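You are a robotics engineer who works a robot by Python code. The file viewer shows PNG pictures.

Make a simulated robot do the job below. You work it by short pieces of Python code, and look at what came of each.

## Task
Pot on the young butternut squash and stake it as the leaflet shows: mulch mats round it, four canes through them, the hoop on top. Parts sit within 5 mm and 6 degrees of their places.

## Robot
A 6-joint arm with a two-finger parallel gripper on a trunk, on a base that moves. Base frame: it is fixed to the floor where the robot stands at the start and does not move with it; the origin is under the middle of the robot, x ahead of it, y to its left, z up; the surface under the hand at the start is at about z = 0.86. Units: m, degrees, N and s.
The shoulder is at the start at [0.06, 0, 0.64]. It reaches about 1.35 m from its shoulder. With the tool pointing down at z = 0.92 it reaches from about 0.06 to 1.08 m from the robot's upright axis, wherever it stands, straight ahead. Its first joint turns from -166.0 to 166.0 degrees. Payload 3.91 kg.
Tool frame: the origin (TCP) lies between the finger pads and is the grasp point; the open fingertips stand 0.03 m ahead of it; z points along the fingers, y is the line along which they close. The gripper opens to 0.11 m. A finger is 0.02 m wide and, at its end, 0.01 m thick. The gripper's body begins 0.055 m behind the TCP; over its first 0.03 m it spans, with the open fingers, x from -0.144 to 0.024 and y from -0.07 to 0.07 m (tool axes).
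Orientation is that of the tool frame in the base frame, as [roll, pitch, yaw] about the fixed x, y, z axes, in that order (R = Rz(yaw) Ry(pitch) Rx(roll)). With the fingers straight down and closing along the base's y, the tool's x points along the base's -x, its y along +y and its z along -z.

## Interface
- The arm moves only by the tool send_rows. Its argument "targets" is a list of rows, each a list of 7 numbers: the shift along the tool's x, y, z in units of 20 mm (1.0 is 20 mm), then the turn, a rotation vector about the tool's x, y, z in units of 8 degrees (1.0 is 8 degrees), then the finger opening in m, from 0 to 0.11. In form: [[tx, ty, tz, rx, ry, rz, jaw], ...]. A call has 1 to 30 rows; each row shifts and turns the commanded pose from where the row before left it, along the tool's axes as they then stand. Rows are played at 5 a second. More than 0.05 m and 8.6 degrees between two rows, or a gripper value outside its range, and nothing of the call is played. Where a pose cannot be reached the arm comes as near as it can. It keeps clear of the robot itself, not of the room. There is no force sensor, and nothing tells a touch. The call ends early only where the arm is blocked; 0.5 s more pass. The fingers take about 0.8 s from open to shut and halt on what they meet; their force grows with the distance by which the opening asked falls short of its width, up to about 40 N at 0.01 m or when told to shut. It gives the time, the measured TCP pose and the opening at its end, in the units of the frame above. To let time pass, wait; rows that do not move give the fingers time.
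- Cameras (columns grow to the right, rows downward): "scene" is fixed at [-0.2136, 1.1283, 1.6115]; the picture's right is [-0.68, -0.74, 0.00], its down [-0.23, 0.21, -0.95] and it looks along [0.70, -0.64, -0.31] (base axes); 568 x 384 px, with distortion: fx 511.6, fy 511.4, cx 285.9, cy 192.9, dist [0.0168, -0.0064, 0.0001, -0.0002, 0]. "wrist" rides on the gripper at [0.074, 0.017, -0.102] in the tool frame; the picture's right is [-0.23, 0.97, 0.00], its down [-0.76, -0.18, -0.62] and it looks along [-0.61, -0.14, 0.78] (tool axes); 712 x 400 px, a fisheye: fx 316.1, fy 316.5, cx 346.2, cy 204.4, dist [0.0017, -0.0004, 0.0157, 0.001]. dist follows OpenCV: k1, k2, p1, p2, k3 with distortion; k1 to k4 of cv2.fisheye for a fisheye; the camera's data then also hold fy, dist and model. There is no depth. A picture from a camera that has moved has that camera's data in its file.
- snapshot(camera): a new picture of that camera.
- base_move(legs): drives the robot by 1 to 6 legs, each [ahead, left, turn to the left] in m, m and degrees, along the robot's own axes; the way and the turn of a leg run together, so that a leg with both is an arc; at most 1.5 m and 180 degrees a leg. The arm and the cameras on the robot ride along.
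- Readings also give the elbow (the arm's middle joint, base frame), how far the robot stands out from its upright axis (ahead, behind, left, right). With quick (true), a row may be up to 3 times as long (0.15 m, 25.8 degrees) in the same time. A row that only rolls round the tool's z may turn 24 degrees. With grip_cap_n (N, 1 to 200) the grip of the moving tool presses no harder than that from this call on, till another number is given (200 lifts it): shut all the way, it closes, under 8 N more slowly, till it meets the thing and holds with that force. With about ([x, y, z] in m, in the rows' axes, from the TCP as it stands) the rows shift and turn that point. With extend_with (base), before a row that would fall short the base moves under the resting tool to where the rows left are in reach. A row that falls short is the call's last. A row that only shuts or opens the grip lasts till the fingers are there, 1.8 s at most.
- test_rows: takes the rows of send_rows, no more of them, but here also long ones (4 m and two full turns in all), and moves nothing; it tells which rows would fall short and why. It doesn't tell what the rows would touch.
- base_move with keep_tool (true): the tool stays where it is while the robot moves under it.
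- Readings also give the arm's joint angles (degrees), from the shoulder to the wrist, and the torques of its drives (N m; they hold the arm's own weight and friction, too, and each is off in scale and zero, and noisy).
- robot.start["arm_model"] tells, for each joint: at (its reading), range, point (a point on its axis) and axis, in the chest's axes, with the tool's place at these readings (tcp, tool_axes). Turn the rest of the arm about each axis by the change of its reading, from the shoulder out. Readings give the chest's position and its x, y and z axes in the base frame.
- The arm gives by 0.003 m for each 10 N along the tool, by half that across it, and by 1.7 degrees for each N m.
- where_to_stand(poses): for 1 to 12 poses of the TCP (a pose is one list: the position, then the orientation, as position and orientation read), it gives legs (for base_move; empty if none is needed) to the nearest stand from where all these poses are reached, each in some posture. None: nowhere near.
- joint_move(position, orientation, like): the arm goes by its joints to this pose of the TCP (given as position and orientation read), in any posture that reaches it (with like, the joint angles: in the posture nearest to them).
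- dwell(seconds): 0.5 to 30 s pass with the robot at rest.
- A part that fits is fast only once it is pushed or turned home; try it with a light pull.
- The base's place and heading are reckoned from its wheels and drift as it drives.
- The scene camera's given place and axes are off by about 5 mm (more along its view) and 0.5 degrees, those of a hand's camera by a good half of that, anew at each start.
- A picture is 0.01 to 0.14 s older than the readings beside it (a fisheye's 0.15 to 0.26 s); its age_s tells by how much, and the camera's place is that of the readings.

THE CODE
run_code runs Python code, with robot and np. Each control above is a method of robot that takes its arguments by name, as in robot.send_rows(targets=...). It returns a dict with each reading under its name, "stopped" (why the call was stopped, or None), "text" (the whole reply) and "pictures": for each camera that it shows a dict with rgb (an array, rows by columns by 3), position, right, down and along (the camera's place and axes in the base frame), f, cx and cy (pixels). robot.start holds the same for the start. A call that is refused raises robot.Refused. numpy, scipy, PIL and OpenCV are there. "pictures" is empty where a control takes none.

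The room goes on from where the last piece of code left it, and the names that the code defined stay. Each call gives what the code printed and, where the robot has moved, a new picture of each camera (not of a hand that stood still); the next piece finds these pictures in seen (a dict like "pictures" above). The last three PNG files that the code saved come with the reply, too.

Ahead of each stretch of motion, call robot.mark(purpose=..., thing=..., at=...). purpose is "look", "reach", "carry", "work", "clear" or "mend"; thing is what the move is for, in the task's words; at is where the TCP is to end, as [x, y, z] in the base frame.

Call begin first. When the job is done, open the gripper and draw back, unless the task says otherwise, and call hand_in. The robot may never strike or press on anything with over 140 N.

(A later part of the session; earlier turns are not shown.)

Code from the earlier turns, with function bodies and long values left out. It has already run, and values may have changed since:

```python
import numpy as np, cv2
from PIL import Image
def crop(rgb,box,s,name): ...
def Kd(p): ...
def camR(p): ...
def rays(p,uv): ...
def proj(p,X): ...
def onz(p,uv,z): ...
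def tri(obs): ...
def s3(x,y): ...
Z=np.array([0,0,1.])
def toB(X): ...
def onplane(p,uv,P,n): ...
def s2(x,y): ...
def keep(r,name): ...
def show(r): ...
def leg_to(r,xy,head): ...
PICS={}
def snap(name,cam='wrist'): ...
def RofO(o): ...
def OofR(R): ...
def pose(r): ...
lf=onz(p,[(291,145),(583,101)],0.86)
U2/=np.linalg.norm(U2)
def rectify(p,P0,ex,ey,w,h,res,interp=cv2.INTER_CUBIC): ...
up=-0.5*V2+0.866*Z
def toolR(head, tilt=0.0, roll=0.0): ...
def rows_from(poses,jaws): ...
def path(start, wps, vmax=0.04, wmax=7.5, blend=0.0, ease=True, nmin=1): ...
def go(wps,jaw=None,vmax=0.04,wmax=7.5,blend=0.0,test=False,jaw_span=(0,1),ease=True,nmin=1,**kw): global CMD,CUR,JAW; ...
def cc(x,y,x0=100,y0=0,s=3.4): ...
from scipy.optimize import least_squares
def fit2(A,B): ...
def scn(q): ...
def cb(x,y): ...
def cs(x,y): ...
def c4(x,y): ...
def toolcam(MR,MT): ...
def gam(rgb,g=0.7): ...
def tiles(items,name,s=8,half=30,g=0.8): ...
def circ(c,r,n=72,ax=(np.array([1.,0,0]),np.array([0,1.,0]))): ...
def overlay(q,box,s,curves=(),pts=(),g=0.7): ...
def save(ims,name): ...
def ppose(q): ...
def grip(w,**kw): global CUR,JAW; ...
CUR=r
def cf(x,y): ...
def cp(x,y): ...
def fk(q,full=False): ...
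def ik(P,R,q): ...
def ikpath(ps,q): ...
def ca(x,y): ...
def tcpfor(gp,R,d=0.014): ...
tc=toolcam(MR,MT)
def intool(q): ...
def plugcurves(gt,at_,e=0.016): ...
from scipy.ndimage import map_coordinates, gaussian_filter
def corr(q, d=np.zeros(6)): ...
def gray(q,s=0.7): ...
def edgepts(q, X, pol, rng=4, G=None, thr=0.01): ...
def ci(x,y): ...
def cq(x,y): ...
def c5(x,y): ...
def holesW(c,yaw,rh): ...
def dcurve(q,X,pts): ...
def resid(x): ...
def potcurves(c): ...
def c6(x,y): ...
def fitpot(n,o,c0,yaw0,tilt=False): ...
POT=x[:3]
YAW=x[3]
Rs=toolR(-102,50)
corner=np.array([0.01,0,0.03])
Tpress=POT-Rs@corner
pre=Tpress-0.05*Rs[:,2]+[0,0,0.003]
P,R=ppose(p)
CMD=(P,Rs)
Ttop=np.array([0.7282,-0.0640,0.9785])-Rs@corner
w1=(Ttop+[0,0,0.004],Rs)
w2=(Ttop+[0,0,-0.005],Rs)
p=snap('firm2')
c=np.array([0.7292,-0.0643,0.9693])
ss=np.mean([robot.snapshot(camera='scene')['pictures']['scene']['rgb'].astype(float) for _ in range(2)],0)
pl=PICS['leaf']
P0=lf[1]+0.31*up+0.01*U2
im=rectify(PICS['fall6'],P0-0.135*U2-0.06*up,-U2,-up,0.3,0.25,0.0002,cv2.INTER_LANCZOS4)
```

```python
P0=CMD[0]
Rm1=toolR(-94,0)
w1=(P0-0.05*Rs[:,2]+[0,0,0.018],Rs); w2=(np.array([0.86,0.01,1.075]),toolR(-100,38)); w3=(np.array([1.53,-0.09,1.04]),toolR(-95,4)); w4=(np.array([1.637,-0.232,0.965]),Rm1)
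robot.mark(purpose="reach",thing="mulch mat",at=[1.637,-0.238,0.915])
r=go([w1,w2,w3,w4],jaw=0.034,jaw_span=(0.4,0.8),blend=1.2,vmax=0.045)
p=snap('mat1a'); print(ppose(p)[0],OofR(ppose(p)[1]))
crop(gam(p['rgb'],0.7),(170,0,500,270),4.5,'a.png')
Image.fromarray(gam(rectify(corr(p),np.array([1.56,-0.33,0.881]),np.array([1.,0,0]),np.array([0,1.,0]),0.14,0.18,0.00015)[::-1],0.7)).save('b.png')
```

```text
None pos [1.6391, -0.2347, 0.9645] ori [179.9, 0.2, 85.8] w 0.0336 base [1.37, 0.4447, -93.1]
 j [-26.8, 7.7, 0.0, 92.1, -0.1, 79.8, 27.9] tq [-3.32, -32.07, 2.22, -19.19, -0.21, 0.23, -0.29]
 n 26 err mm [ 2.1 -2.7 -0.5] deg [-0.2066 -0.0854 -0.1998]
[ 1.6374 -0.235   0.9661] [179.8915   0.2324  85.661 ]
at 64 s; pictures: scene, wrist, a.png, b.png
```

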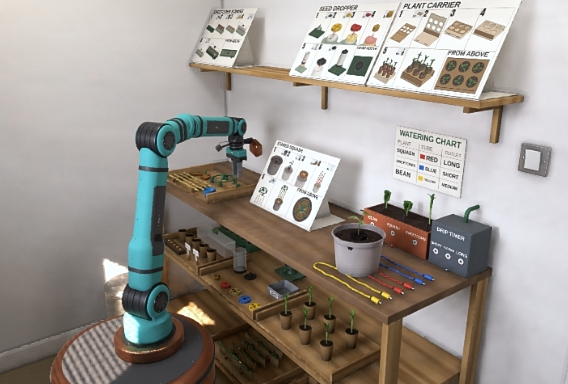

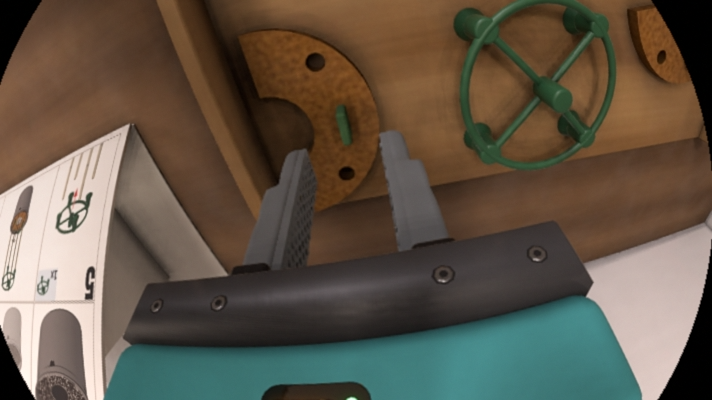

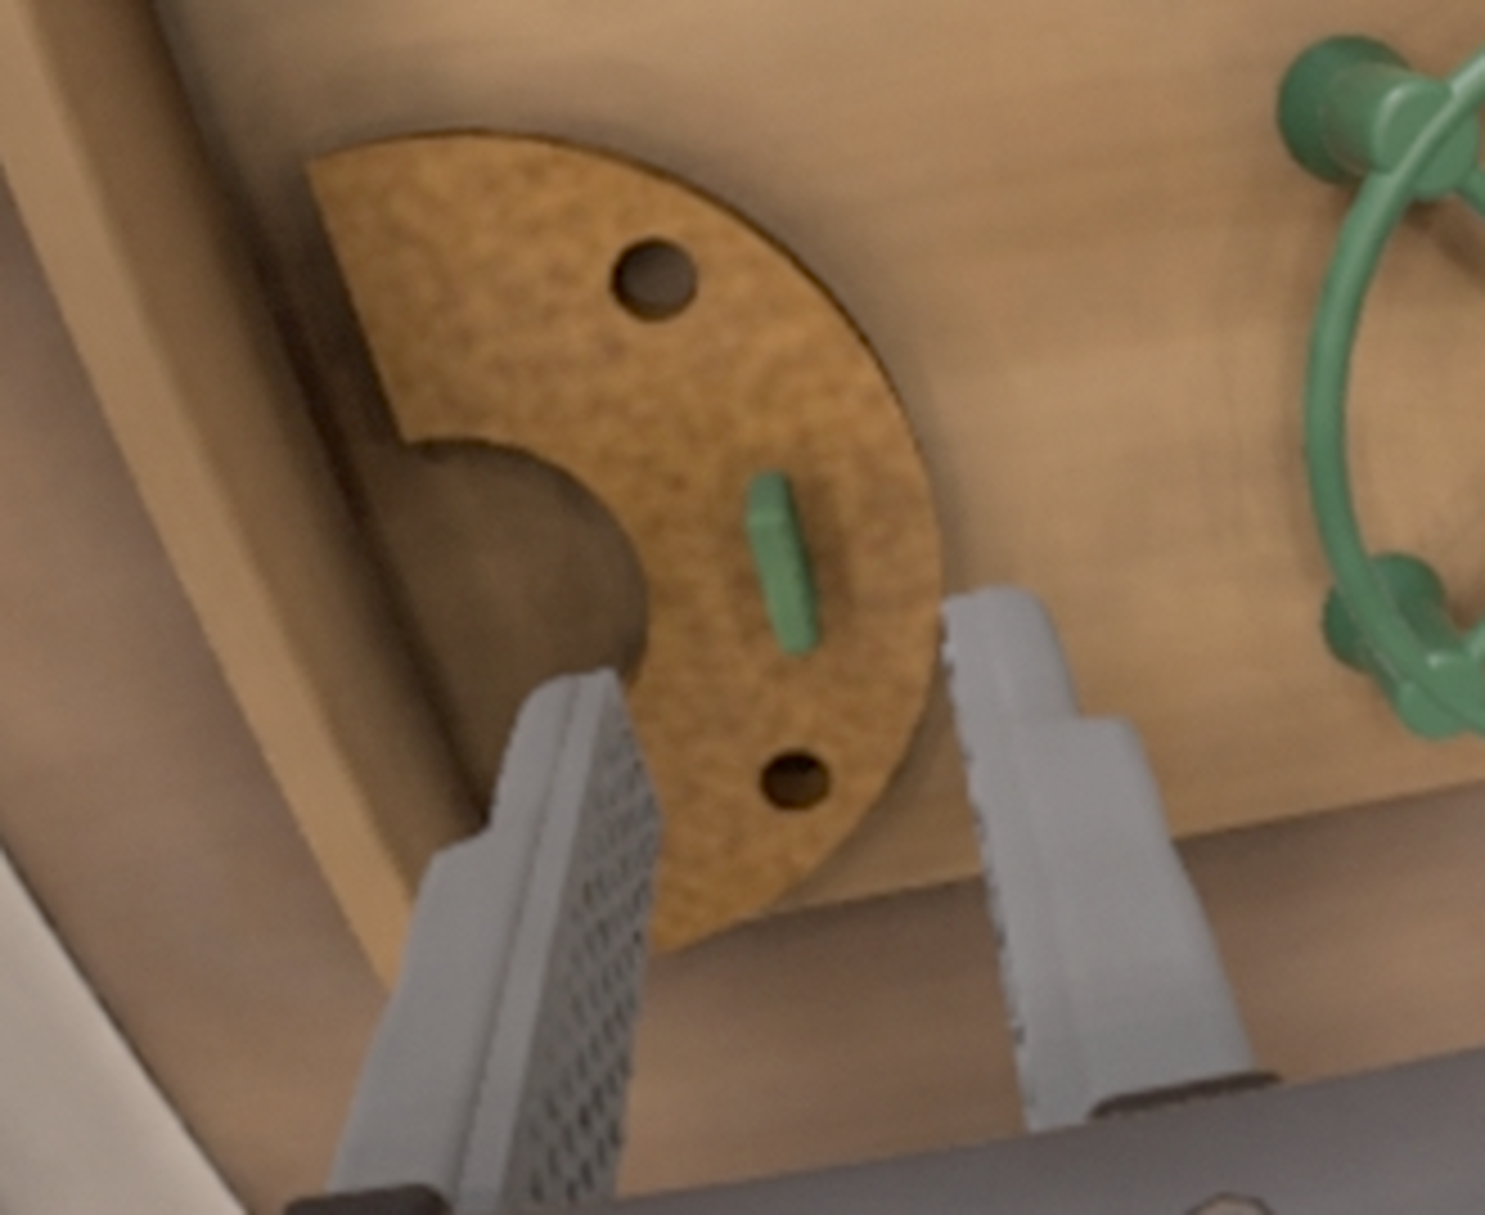

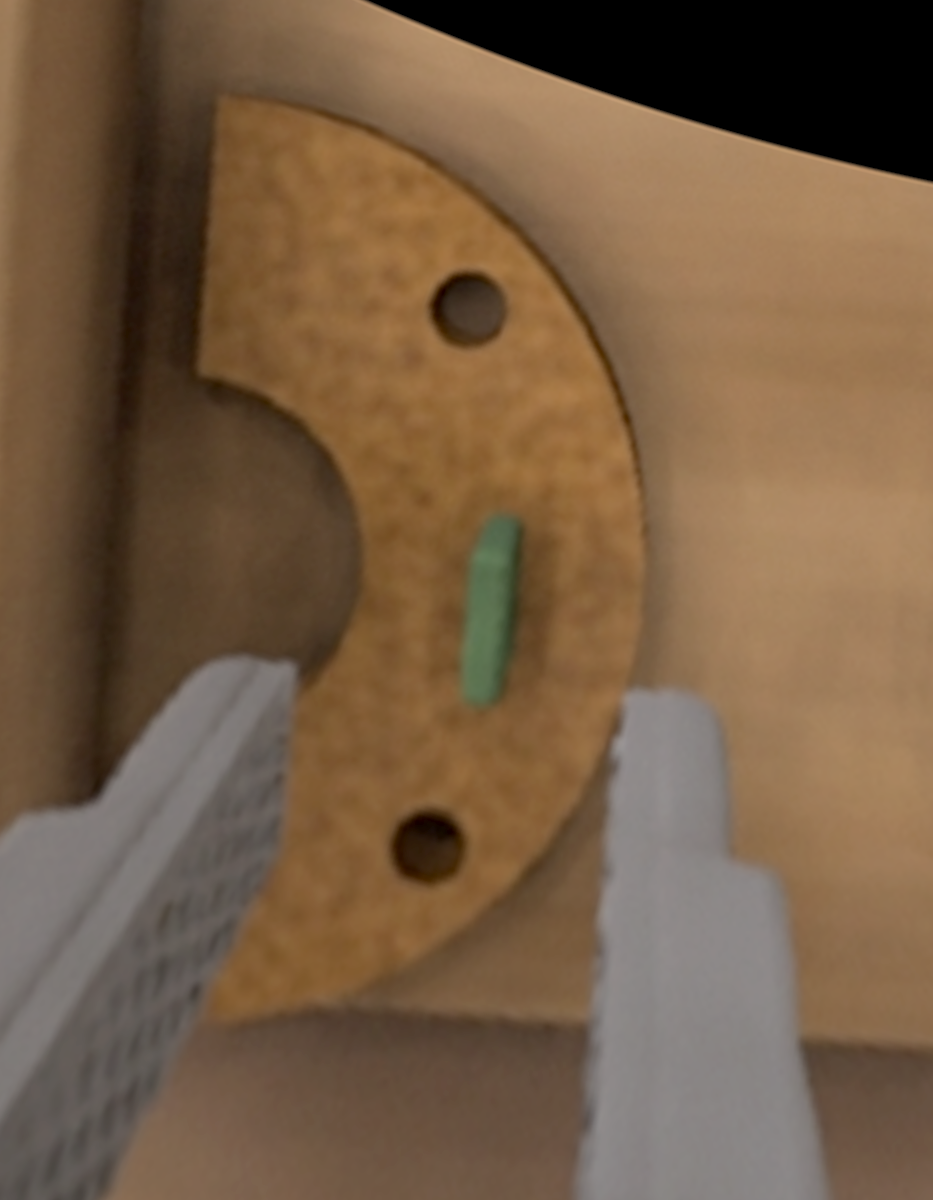

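```python
q=corr(PICS['pot2'])
er=np.array([np.cos(np.radians(YAW-135)),np.sin(np.radians(YAW-135)),0]); et=np.cross(Z,er)
w=onz(q,[c6(665,765),c6(700,778),c6(780,782),c6(860,750),c6(920,705),c6(943,660),c6(450,655),c6(425,710),c6(560,765)],1.026)-POT
print(np.c_[w@er,w@et])
p=PICS['mat1a']; q=corr(p)
def cm(x,y): return cc(x,y,170,0,4.5)
def matpose(q,h1,h2,zlist=np.arange(0.86,1.2,0.0002)):
    # height from the hole spacing; h1,h2 so that the tab is to the left of h1->h2
    d=[np.linalg.norm(np.diff(onz(q,[h1,h2],z),axis=0)) for z in zlist if z<q['position'][2]]; z=zlist[np.argmin(np.abs(np.array(d)-0.0816))]
    H=onz(q,[h1,h2],z); t=(H[1]-H[0])/np.linalg.norm(H[1]-H[0]); e=np.cross(Z,t); return H.mean(0)-0.0408*e,e
c,e=matpose(q,cm(654,280),cm(796,780)); print(c,np.degrees(np.arctan2(e[1],e[0])))
print((onz(q,[cm(770,472)],c[2])-c)@e)
MC=c; ME=e
```

```text
[[-0.0014 -0.0029]
 [ 0.0041 -0.0047]
 [ 0.0164 -0.0042]
 [ 0.0281  0.0029]
 [ 0.0362  0.0117]
 [ 0.0387  0.0197]
 [-0.0345  0.0138]
 [-0.039   0.0038]
 [-0.0178 -0.0044]]
[ 1.5863 -0.2346  0.879 ] -4.178126489192778
[0.0491]
at 64 s; pictures: none, as the robot has not moved
```

```python
P,R=ppose(PICS['mat1a']); CMD=(P,toolR(-94.3,0))
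Rm1=toolR(-94.2,-5); mt=np.cross(Z,ME)
tip=MC+0.049*ME-0.0035*mt+[0,0,0.0035]; T=tip-0.03*Rm1[:,2]; print(T)
robot.mark(purpose="reach",thing="mulch mat",at=T.tolist())
r=go([(T,Rm1)],jaw=0.02,vmax=0.018)
snap('mat1b')
r=grip(0.0,grip_cap_n=25)
snap('mat1c')
robot.mark(purpose="carry",thing="mulch mat",at=[0.776,-0.082,1.013])
r=go([(T+[0.004,0.004,0.06],Rm1)],vmax=0.025)
p=snap('mat1d')
save([overlay(PICS[k],(190,0,440,270),2.4,g=0.7) for k in('mat1b','mat1c','mat1d')],'a.png')
```

```text
[ 1.6347 -0.2443  0.9124]
None pos [1.6362, -0.2421, 0.9118] ori [179.7, -5.1, 85.8] w 0.0197 base [1.37, 0.4447, -93.1]
 j [-25.5, 10.6, 0.0, 94.1, 2.4, 79.5, 26.0] tq [-2.67, -33.96, 2.06, -18.9, -0.22, 0.45, -0.32]
 n 5 err mm [ 1.4665  2.218  -0.5858] deg [ 0.0778 -0.3054 -0.0264]
None pos [1.6357, -0.2422, 0.9117] ori [-179.9, -5.1, 85.8] w 0.005 base [1.37, 0.4447, -93.1]
 j [-25.5, 10.7, 0.0, 94.1, 2.4, 79.7, 26.0] tq [-3.16, -34.43, 2.45, -18.82, -0.18, 0.22, -0.31]
None pos [1.6394, -0.2381, 0.9743] ori [-179.9, -5.1, 85.8] w 0.005 base [1.37, 0.4447, -93.1]
 j [-26.0, 9.6, 0.0, 88.9, 2.4, 85.8, 26.8] tq [-2.65, -32.99, 2.51, -18.53, -0.17, 0.33, -0.37]
 n 4 err mm [0.6665 2.218  1.9142] deg [0.107  0.092  0.0088]
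at 68 s; pictures: scene, wrist, a.png
```

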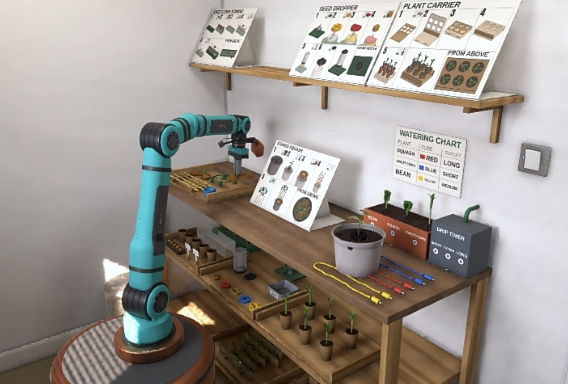

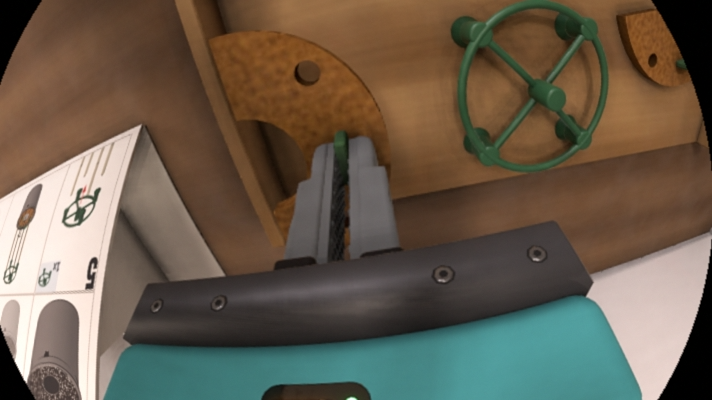

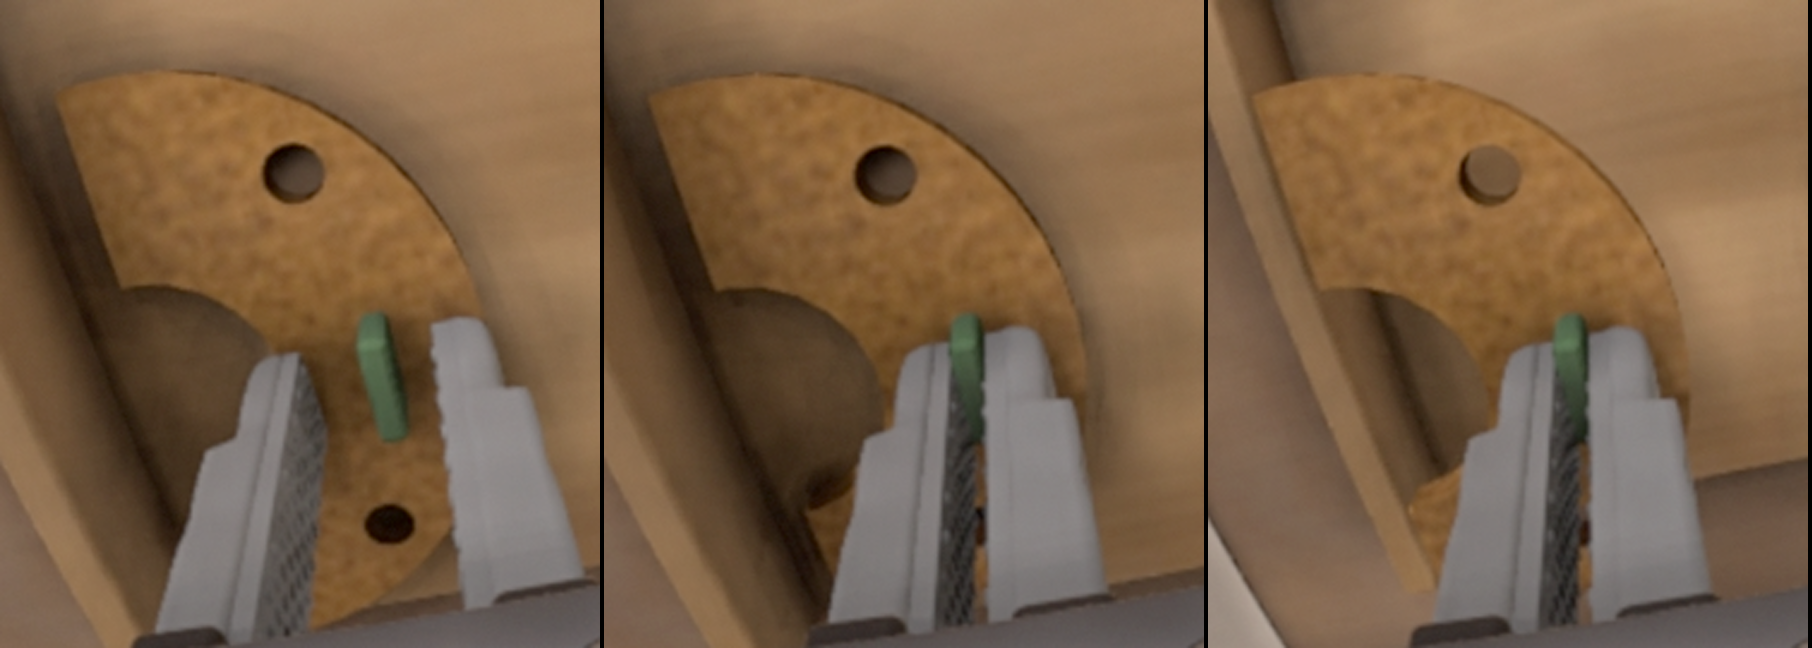

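```python
def matcurves(c,R):
    # R columns: radial (to tab), tangential, up; c: centre on the top face
    a=np.linspace(-np.pi/2,np.pi/2,90); arc=lambda r:c+r*(np.outer(np.cos(a),R[:,0])+np.outer(np.sin(a),R[:,1]))
    ax=(R[:,0],R[:,1])
    return [arc(0.0703),arc(0.028),circ(c+0.0408*(R[:,0]+R[:,1]),0.0057,40,ax),circ(c+0.0408*(R[:,0]-R[:,1]),0.0057,40,ax),np.array([c+0.028*R[:,1],c+0.0703*R[:,1]])]
def ct(x,y,k): return cc(x-604*k,y,190,0,2.4)
Pb,Rb=ppose(PICS['mat1b']); qb=corr(PICS['mat1b'])
c,e=matpose(qb,ct(294,173,0),ct(389,524,0)); print(c,np.degrees(np.arctan2(e[1],e[0])))
Rw=np.c_[e,np.cross(Z,e),Z]; mc_t=Rb.T@(c-Pb); mR_t=Rm1.T@np.c_[ME,mt,Z]; print(mc_t,Rb.T@Rw,mR_t)
# shift on closing: from the near hole
n_=mR_t[:,2]; d=onplane(tc,[ct(1490,175,2)],mc_t,n_)[0]-onplane(tc,[ct(294,173,0)],mc_t,n_)[0]; print(d)
mc_t=mc_t+d
im=overlay(intool(PICS['mat1d']),(190,10,420,270),4.5,matcurves(mc_t,mR_t))
def mat_tcp(c,az):
    e=np.array([np.cos(np.radians(az)),np.sin(np.radians(az)),0]); R=np.c_[e,np.cross(Z,e),Z]@mR_t.T; return np.array(c)-R@mc_t,R
POT=np.array([0.7295,-0.0643,0.9688])
pre=mat_tcp(POT+0.06*er+[0,0,0.039],YAW-135); print(pre[0],OofR(pre[1]))
w1=(np.array([1.60,-0.11,1.03]),Rm1); w2=(np.array([1.0,-0.065,1.05]),pre[1])
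r=go([w1,w2,pre],blend=1.5,vmax=0.04)
p=snap('mat1e'); print(ppose(p)[0],OofR(ppose(p)[1]))
P,R=ppose(p)
save([im,overlay(corr(p),(70,0,420,270),3.6,potcurves(POT)+[P+k@R.T for k in matcurves(mc_t,mR_t)],pts=holesW(POT,YAW,0.0577),g=0.55)],'a.png')
```

```text
[ 1.5891 -0.234   0.879 ] -4.389114154053963
[ 0.0024 -0.0467  0.0347] [[-0.0022  0.9959  0.09  ]
 [ 1.      0.002   0.0022]
 [ 0.002   0.09   -0.9959]] [[ 0.0004  0.9962  0.0872]
 [ 1.     -0.0004  0.    ]
 [ 0.      0.0872 -0.9962]]
[ 0.0002 -0.0023  0.    ]
[ 0.8304 -0.1059  1.0421] [180.     -5.     70.524]
None pos [0.8317, -0.1081, 1.0411] ori [179.8, -5.1, 70.8] w 0.005 base [1.37, 0.4447, -93.1]
 j [43.6, 14.5, 0.0, 75.5, -2.2, 94.4, -27.7] tq [-3.37, -37.05, 1.81, -18.66, -0.16, 0.32, -0.34]
 n 25 err mm [ 1.293  -2.2398 -1.03  ] deg [ 0.0284 -0.2211  0.2584]
[ 0.8323 -0.1084  1.0429] [179.8845  -5.0867  70.9599]
at 75 s; pictures: scene, wrist
```

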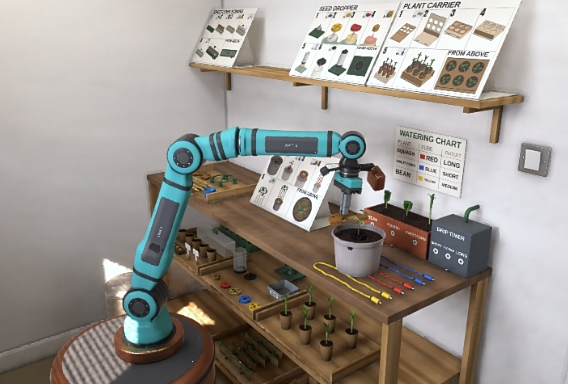

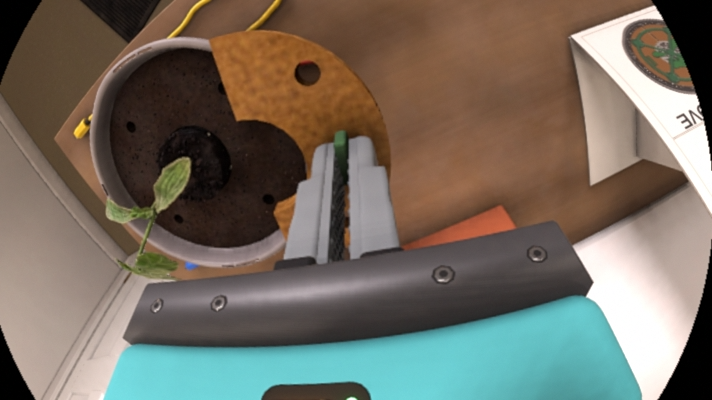

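```python
p=PICS['mat1e']; P,R=ppose(p); q=corr(p)
def blob(q,uv,rad=7,dark=True):
    G=gaussian_filter(q['rgb'].astype(float).mean(2),0.5); uv=np.array(uv,float)
    for _ in range(4):
        x0,y0=np.round(uv).astype(int); yy,xx=np.mgrid[y0-rad-2:y0+rad+3,x0-rad-2:x0+rad+3]; g=G[yy,xx]; d=np.hypot(xx-uv[0],yy-uv[1])
        bg=np.median(g[(d>rad)&(d<rad+2)]); lo=np.percentile(g[d<rad],8); w=np.clip((0.8*bg+0.2*lo-g)/(0.5*(bg-lo)),0,1)*(d<=rad)
        uv=np.array([(w*xx).sum(),(w*yy).sum()])/w.sum()
    return uv
hs={0:blob(p,(131,127)),3:blob(p,(178,219),6),2:blob(p,(268,199),8)}; print(hs)
def autopot(n,c,yaw,hs,ranges,rng=4):
    q=corr(PICS[n]); o=dict(holes=hs); G=gray(q)
    for key,(r_,h_,pol) in dict(soil=(0.0765,0,1),rimin=(0.0795,0.017,1),rimout=(0.0852,0.016,-1)).items():
        if key in ranges:
            X=circ(c+[0,0,h_],r_,73); e=edgepts(q,X,pol,rng,G); az=np.linspace(0,360,73)
            m=np.zeros(73,bool)
            for a0,a1 in ranges[key]: m|=((az-a0)%360<=(a1-a0))
            o[key]=[k[:2] for k in e[m] if np.isfinite(k[0])][::2]
    return o
x=fitpot('mat1e',dict(holes=hs),POT,YAW)
o=autopot('mat1e',x[:3],x[3],hs,dict(soil=[(140,290)]))
x=fitpot('mat1e',o,x[:3],x[3]); c=x[:3]
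save([overlay(q,(70,0,420,270),4.5,potcurves(c)+[P+k@R.T for k in matcurves(mc_t,mR_t)],pts=holesW(c,x[3],0.0577),g=0.55)],'a.png')
```

```text
{0: array([130.4417, 126.4457]), 3: array([178.0606, 218.3871]), 2: array([268.1298, 198.8536])}
mat1e [  0.7335  -0.0679   0.9697 116.4046] [ 0.0118 -0.0071] [ 0.1 -0.1  0.   0.3 -0.1 -0.1  0.1 -0. ]
mat1e [  0.7339  -0.0678   0.9704 116.4677] [-0.0161  0.0138] [-0.4 -0.  -0.2  0.7  0.   0.2  0.4  0.3  0.2  0.1 -0.4  0.1  0.2 -0.  -0.   0.3  0.3  0.3  0.5  0.6 -3.4 -0.1  0.1]
at 75 s; pictures: a.png
```

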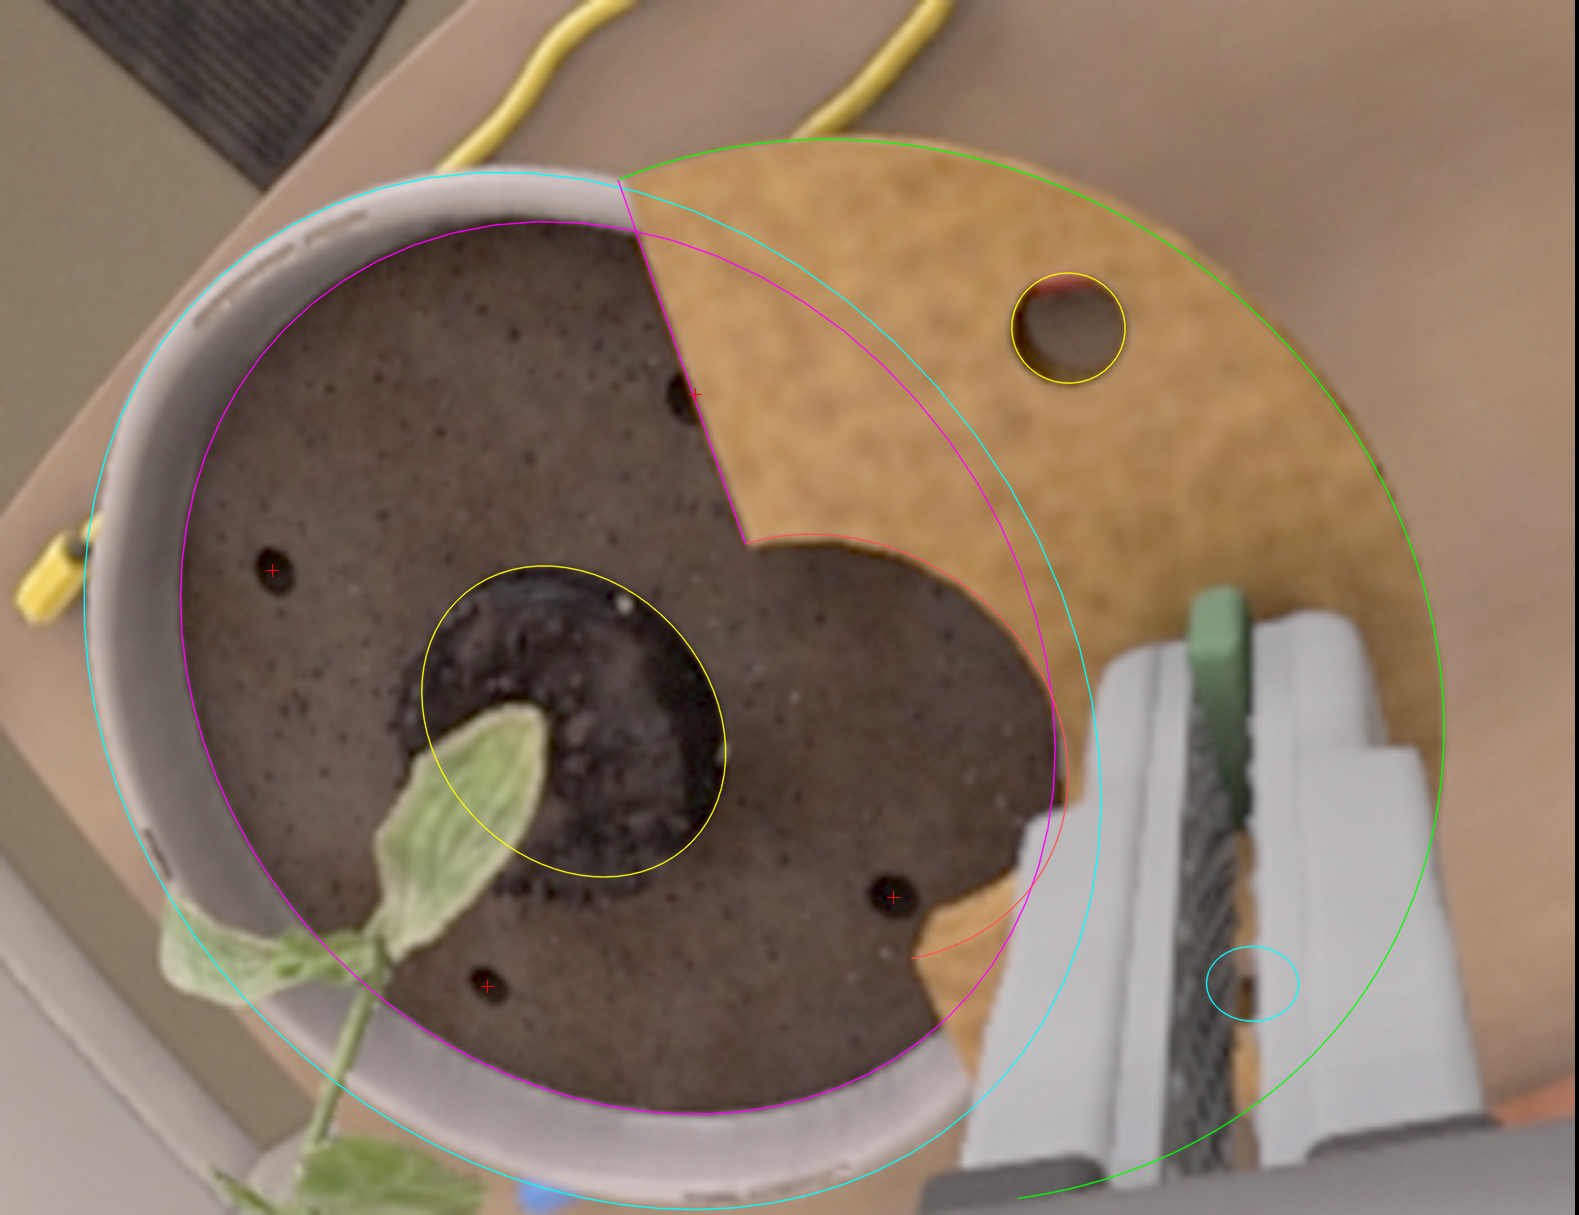

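```python
POT=c.copy(); YAW=116.4; er=np.array([np.cos(np.radians(YAW-135)),np.sin(np.radians(YAW-135)),0]); et=np.cross(Z,er)
def rebase(p):
    global CMD
    CMD=ppose(p)
rebase(p)
w1=mat_tcp(POT+0.002*er+[0,0,0.036],YAW-135); w2=mat_tcp(POT+0.0005*er+[0,0,0.021],YAW-135)
robot.mark(purpose="carry",thing="mulch mat",at=mat_tcp(POT+[0,0,0.01],YAW-135)[0].tolist())
r=go([w1,w2],blend=0.4,vmax=0.016)
p=snap('mat1f'); P,R=ppose(p); q=corr(p); print(P,OofR(R))
save([overlay(q,(110,0,440,270),4.5,potcurves(POT)+[P+k@R.T for k in matcurves(mc_t,mR_t)],pts=holesW(POT,YAW,0.0577),g=0.55)],'a.png')
```

```text
None pos [0.777, -0.0889, 1.0203] ori [179.7, -5.1, 70.8] w 0.005 base [1.37, 0.4447, -93.1]
 j [47.5, 17.3, 0.0, 73.7, -2.5, 93.2, -31.6] tq [-3.12, -41.26, 2.54, -18.94, -0.24, 0.23, -0.26]
 n 6 err mm [-1.9805  0.0142 -5.4146] deg [-0.0022 -0.3151 -0.6045]
[ 0.7758 -0.0881  1.0218] [179.8811  -5.095   70.9204]
at 76 s; pictures: scene, wrist, a.png
```

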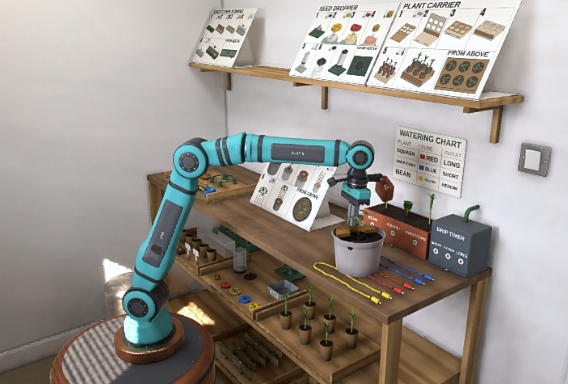

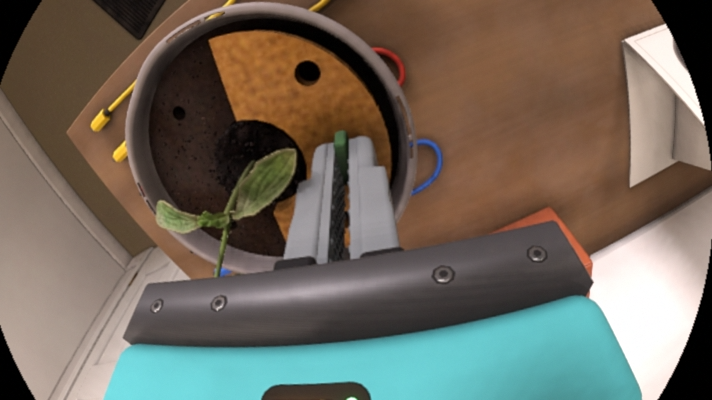

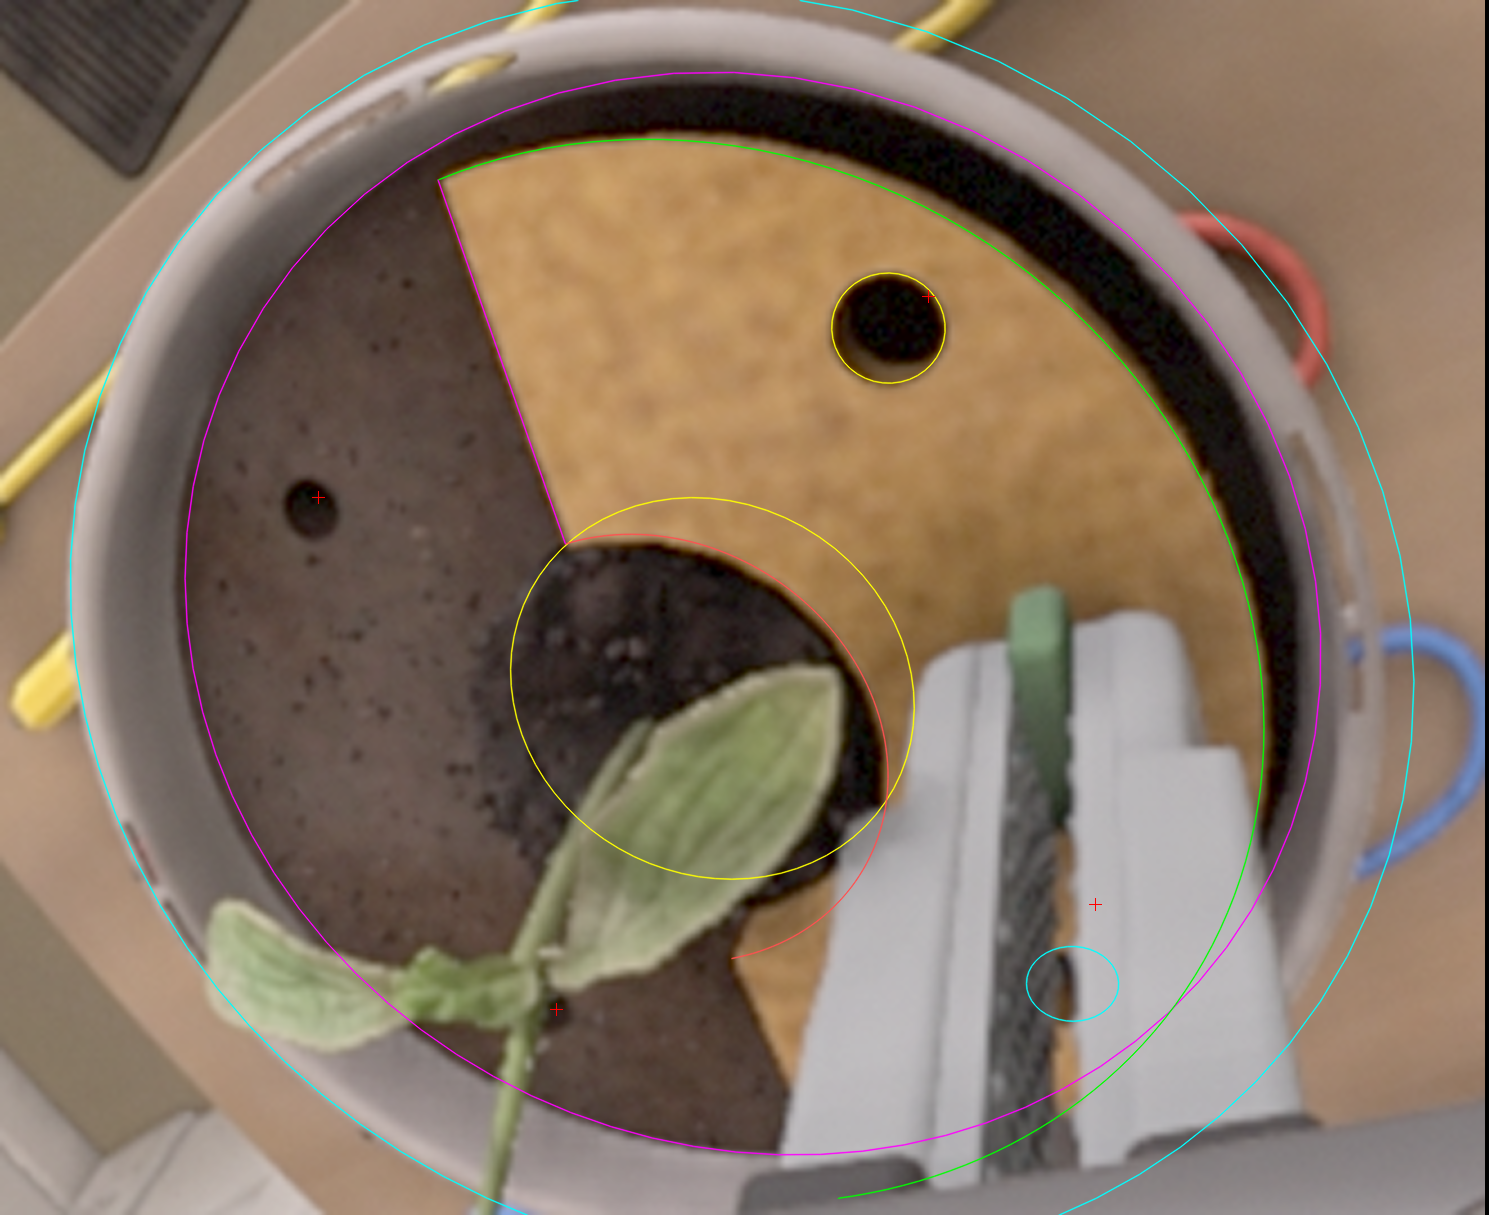

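```python
p=PICS['mat1f']; P,R=ppose(p); q=corr(p)
def c7(x,y): return cc(x,y,110,0,4.5)
hs={0:blob(p,c7(311,509),9)}; print(hs)
o=dict(holes=hs,soil=[c7(176,560),c7(225,340),c7(380,170),c7(700,85),c7(1000,165),c7(1200,370),c7(1297,680),c7(740,1152),c7(560,1112),c7(220,790)])
x=fitpot('mat1f',o,POT,YAW)
o=autopot('mat1f',x[:3],x[3],hs,dict(soil=[(-10,175),(215,250)]),3)
x=fitpot('mat1f',o,x[:3],x[3]); c=x[:3]
print('mat centre',P+R@mc_t,'az',np.degrees(np.arctan2(*(R@mR_t)[1::-1,0]))+135,'normal',(R@mR_t)[:,2])
save([overlay(q,(110,0,440,270),4.5,potcurves(c)+[P+k@R.T for k in matcurves(mc_t,mR_t)],pts=holesW(c,x[3],0.0577),g=0.55)],'a.png')
```

```text
{0: array([178.4611, 112.5812])}
mat1f [  0.7309  -0.0671   0.9691 116.9921] [-0.0018 -0.0208] [-1.6 -0.3 -0.2  2.3  1.8 -0.6  0.5 -1.7  0.4  0.1  0.1 -0.2 -0.  -0.1]
mat1f [  0.7318  -0.0675   0.9702 116.9043] [0.0727 0.0248] [-1.  -0.2  0.2  0.1  0.5  0.6 -0.2 -0.6 -0.6 -0.4 -0.2 -0.1  2.   0.6  0.2  0.1  0.3  0.2  0.3  0.2 -0.1 -0.4 -0.5 -0.5  0.2  0.4  0.1]
mat centre [ 0.7314 -0.0668  0.9874] az 115.93167120729932 normal [-0.0025 -0.0009  1.    ]
at 76 s; pictures: a.png
```

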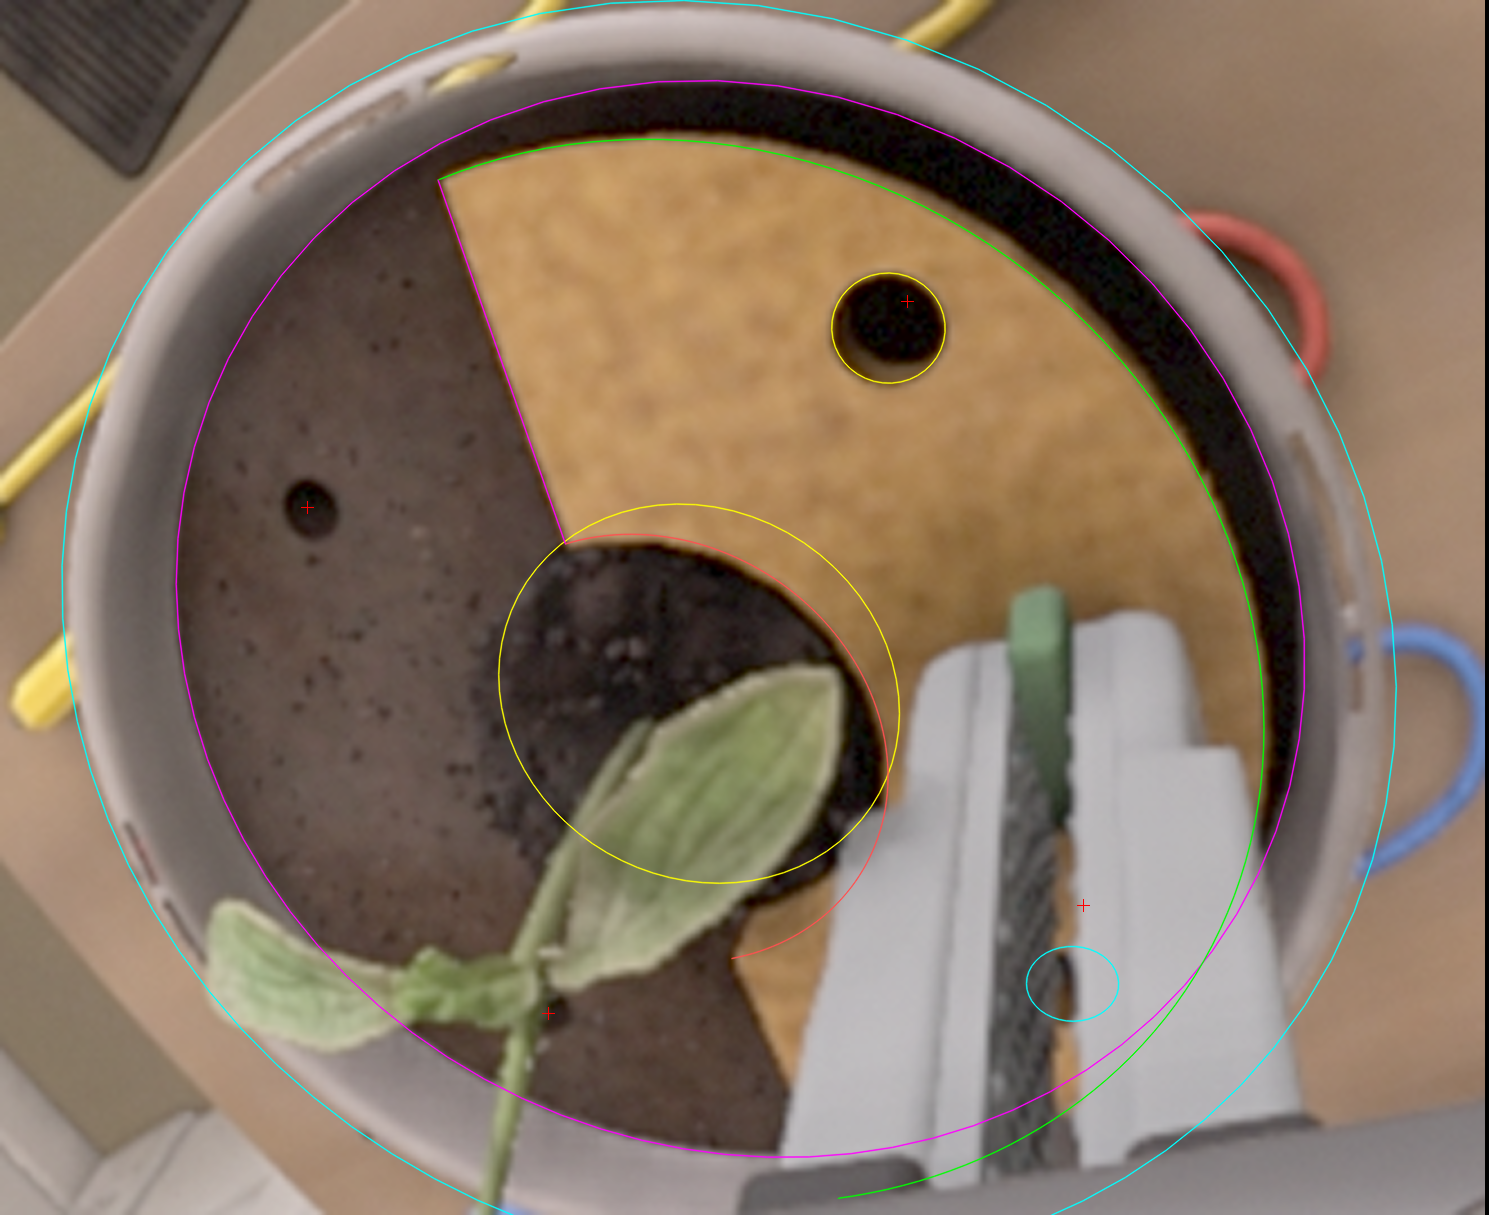

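```python
rebase(p)
T=mat_tcp([0.7317,-0.0674,0.9786],116.5-135)
r=go([T],vmax=0.008)
snap('mat1g')
robot.mark(purpose="clear",thing="mulch mat",at=(T[0]+0.04*er+[0,0,0.06]).tolist())
r=grip(0.013)
w1=(T[0]+[0,0,0.02],T[1]); w2=(T[0]+0.045*er+[0,0.01,0.05],T[1])
r=go([w1,w2],blend=0.4,vmax=0.02)
p=snap('mat1h'); q=corr(p)
save([overlay(PICS['mat1g'],(110,0,440,270),2.2,g=0.55),overlay(q,(70,0,420,270),3,g=0.55)],'a.png')
```

```text
None pos [0.7802, -0.0864, 1.0132] ori [179.9, -5.0, 71.9] w 0.005 base [1.37, 0.4447, -93.1]
 j [47.4, 16.9, 0.0, 75.1, -2.5, 92.0, -32.4] tq [-3.48, -41.26, 1.99, -18.85, -0.18, 0.38, -0.08]
 n 3 err mm [3.8143 1.8358 0.27  ] deg [-0.0313 -0.0946  0.4132]
None pos [0.78, -0.0866, 1.0137] ori [179.9, -5.0, 71.9] w 0.0129 base [1.37, 0.4447, -93.1]
 j [47.4, 16.9, 0.0, 74.9, -2.5, 92.1, -32.5] tq [-3.27, -39.81, 1.95, -18.55, -0.09, 0.26, -0.3]
None pos [0.821, -0.0928, 1.0627] ori [179.9, -5.0, 71.9] w 0.0129 base [1.37, 0.4447, -93.1]
 j [45.1, 14.4, 0.0, 73.4, -2.4, 96.3, -30.3] tq [-4.04, -38.36, 1.97, -18.54, -0.21, 0.16, -0.23]
 n 6 err mm [ 1.9647 -0.211  -0.23  ] deg [-0.0313 -0.0946  0.4132]
at 80 s; pictures: scene, wrist, a.png
```

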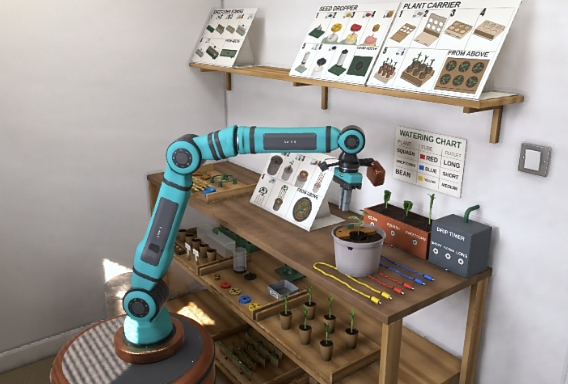

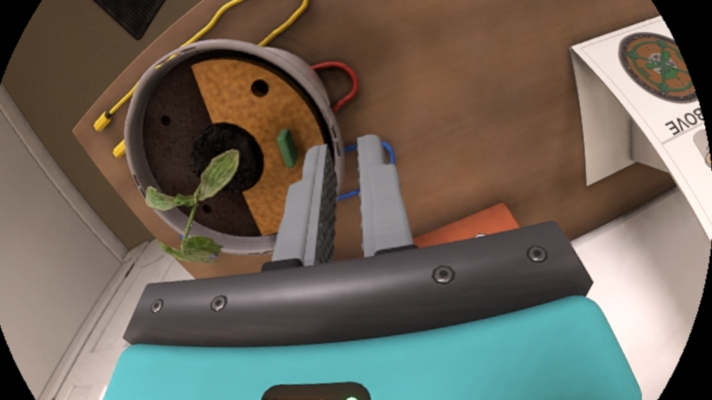

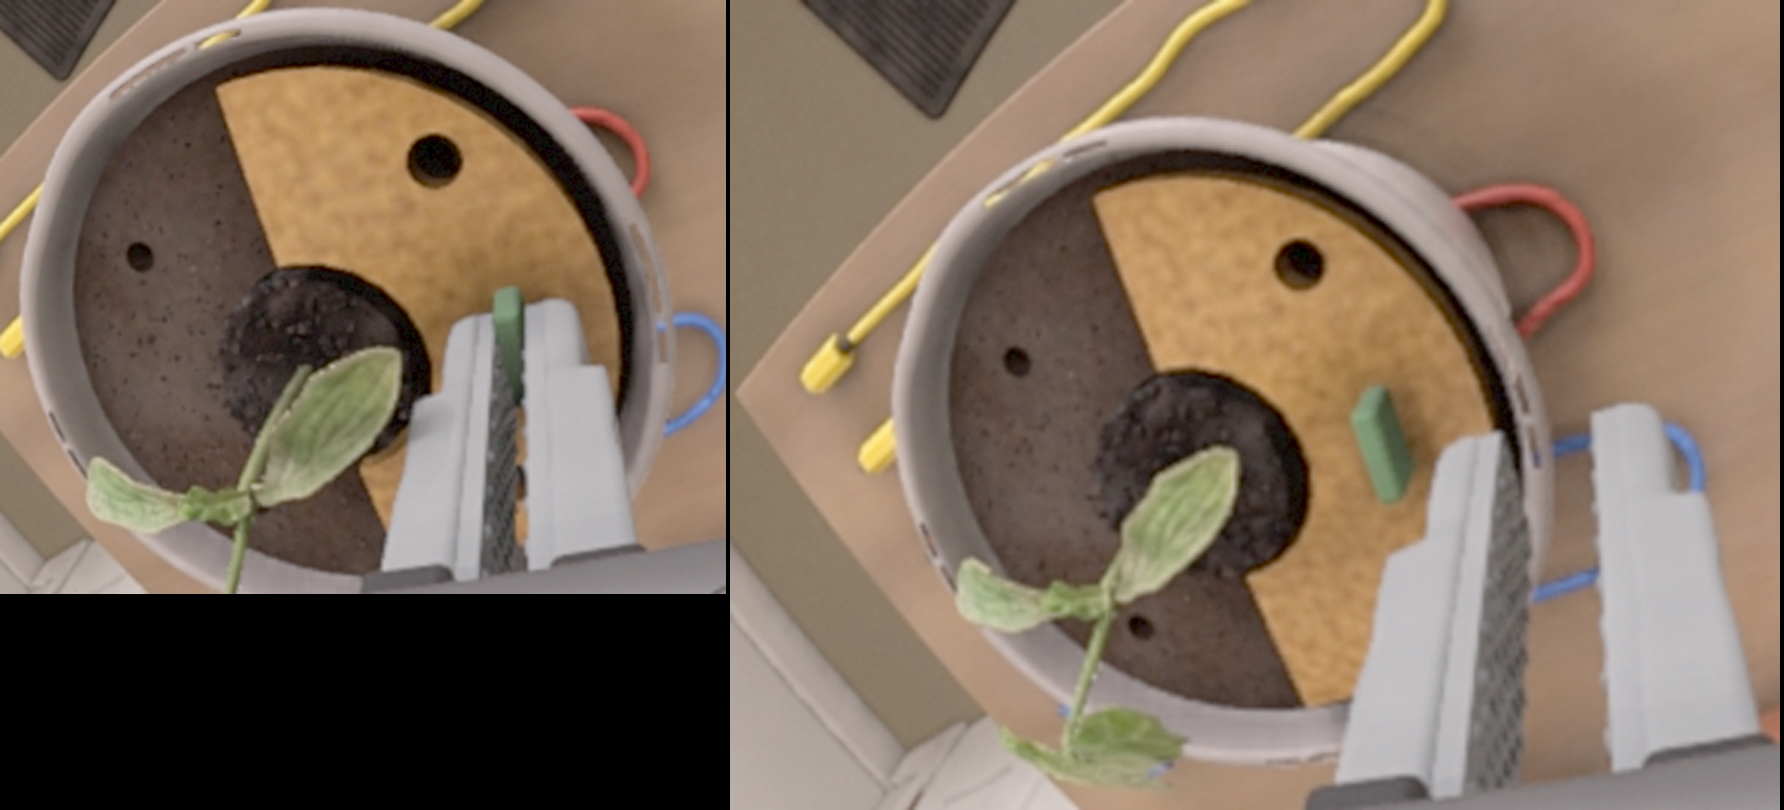

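```python
p=PICS['mat1h']; q=corr(p)
def c8(x,y): return cc(x-730,y,70,0,3)
hs={0:blob(p,c8(1016,361),8),3:blob(p,c8(1141,628),7)}; print(hs)
o=dict(holes=hs,soil=[c8(948,400),c8(1290,708),c8(1150,690),c8(1000,240)])
x=fitpot('mat1h',o,POT,YAW)
o=autopot('mat1h',x[:3],x[3],hs,dict(soil=[(90,175),(205,250)]),3)
x=fitpot('mat1h',o,x[:3],x[3]); c=x[:3]; yw=x[3]
def Raz(az): e=np.array([np.cos(np.radians(az)),np.sin(np.radians(az)),0]); return np.c_[e,np.cross(Z,e),Z]
def fitmat(q,pts,c0,az0,zfix=None):
    # pts: dict of model point (radial, tangential) -> pixel
    def f(x):
        R=Raz(x[3]); res=[(proj(q,[x[:3]+R@[a,b,0]])[0]-uv) for (a,b),uv in pts.items()]
        return np.r_[np.ravel(res),0 if zfix is None else (x[2]-zfix)/0.001]
    s=least_squares(f,np.r_[c0,az0],x_scale=[1e-3]*3+[1]); print('mat',s.x,np.round(s.fun,1)); return s.x
m=fitmat(q,{(0.0408,0.0408):c8(1300,265),(0,0.0703):c8(1094,198),(0,-0.0703):c8(1309,707),(0,-0.028):c8(1247,577),(0,0.0275):c8(1158,377)},c+[0,0,0.01],yw-135)
print('offset',(m[:3]-c)*1000,m[3]-(yw-135))
save([overlay(q,(130,30,350,265),6,potcurves(c)+matcurves(m[:3],Raz(m[3]))+[circ(h,0.0042) for h in holesW(c,yw,0.0577)],g=0.45)],'a.png')
```

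```text
{0: array([165.0986, 120.0646]), 3: array([206.3899, 208.5291])}
mat1h [  0.733   -0.068    0.9695 116.6257] [0.0012 0.0063] [-0.6 -0.4 -0.1  0.6  0.2 -0.2  1.5  0.6  0.   0. ]
mat1h [  0.7333  -0.0679   0.97   116.6894] [0.0099 0.0018] [-0.9 -0.5 -0.1  0.7 -0.2  0.8  0.4 -0.1 -0.   0.2 -0.   0.1  0.2  0.1  0.1 -0.1  0.1  0.1  0.   0. ]
mat [  0.7349  -0.0689   0.9784 -17.6441] [ 0.3  0.2 -0.5  0.6 -0.1  0.2 -0.1  0.   0.4 -1.1  0. ]
offset [ 1.6077 -0.9717  8.4705] 0.6665463824967333
at 80 s; pictures: a.png
```

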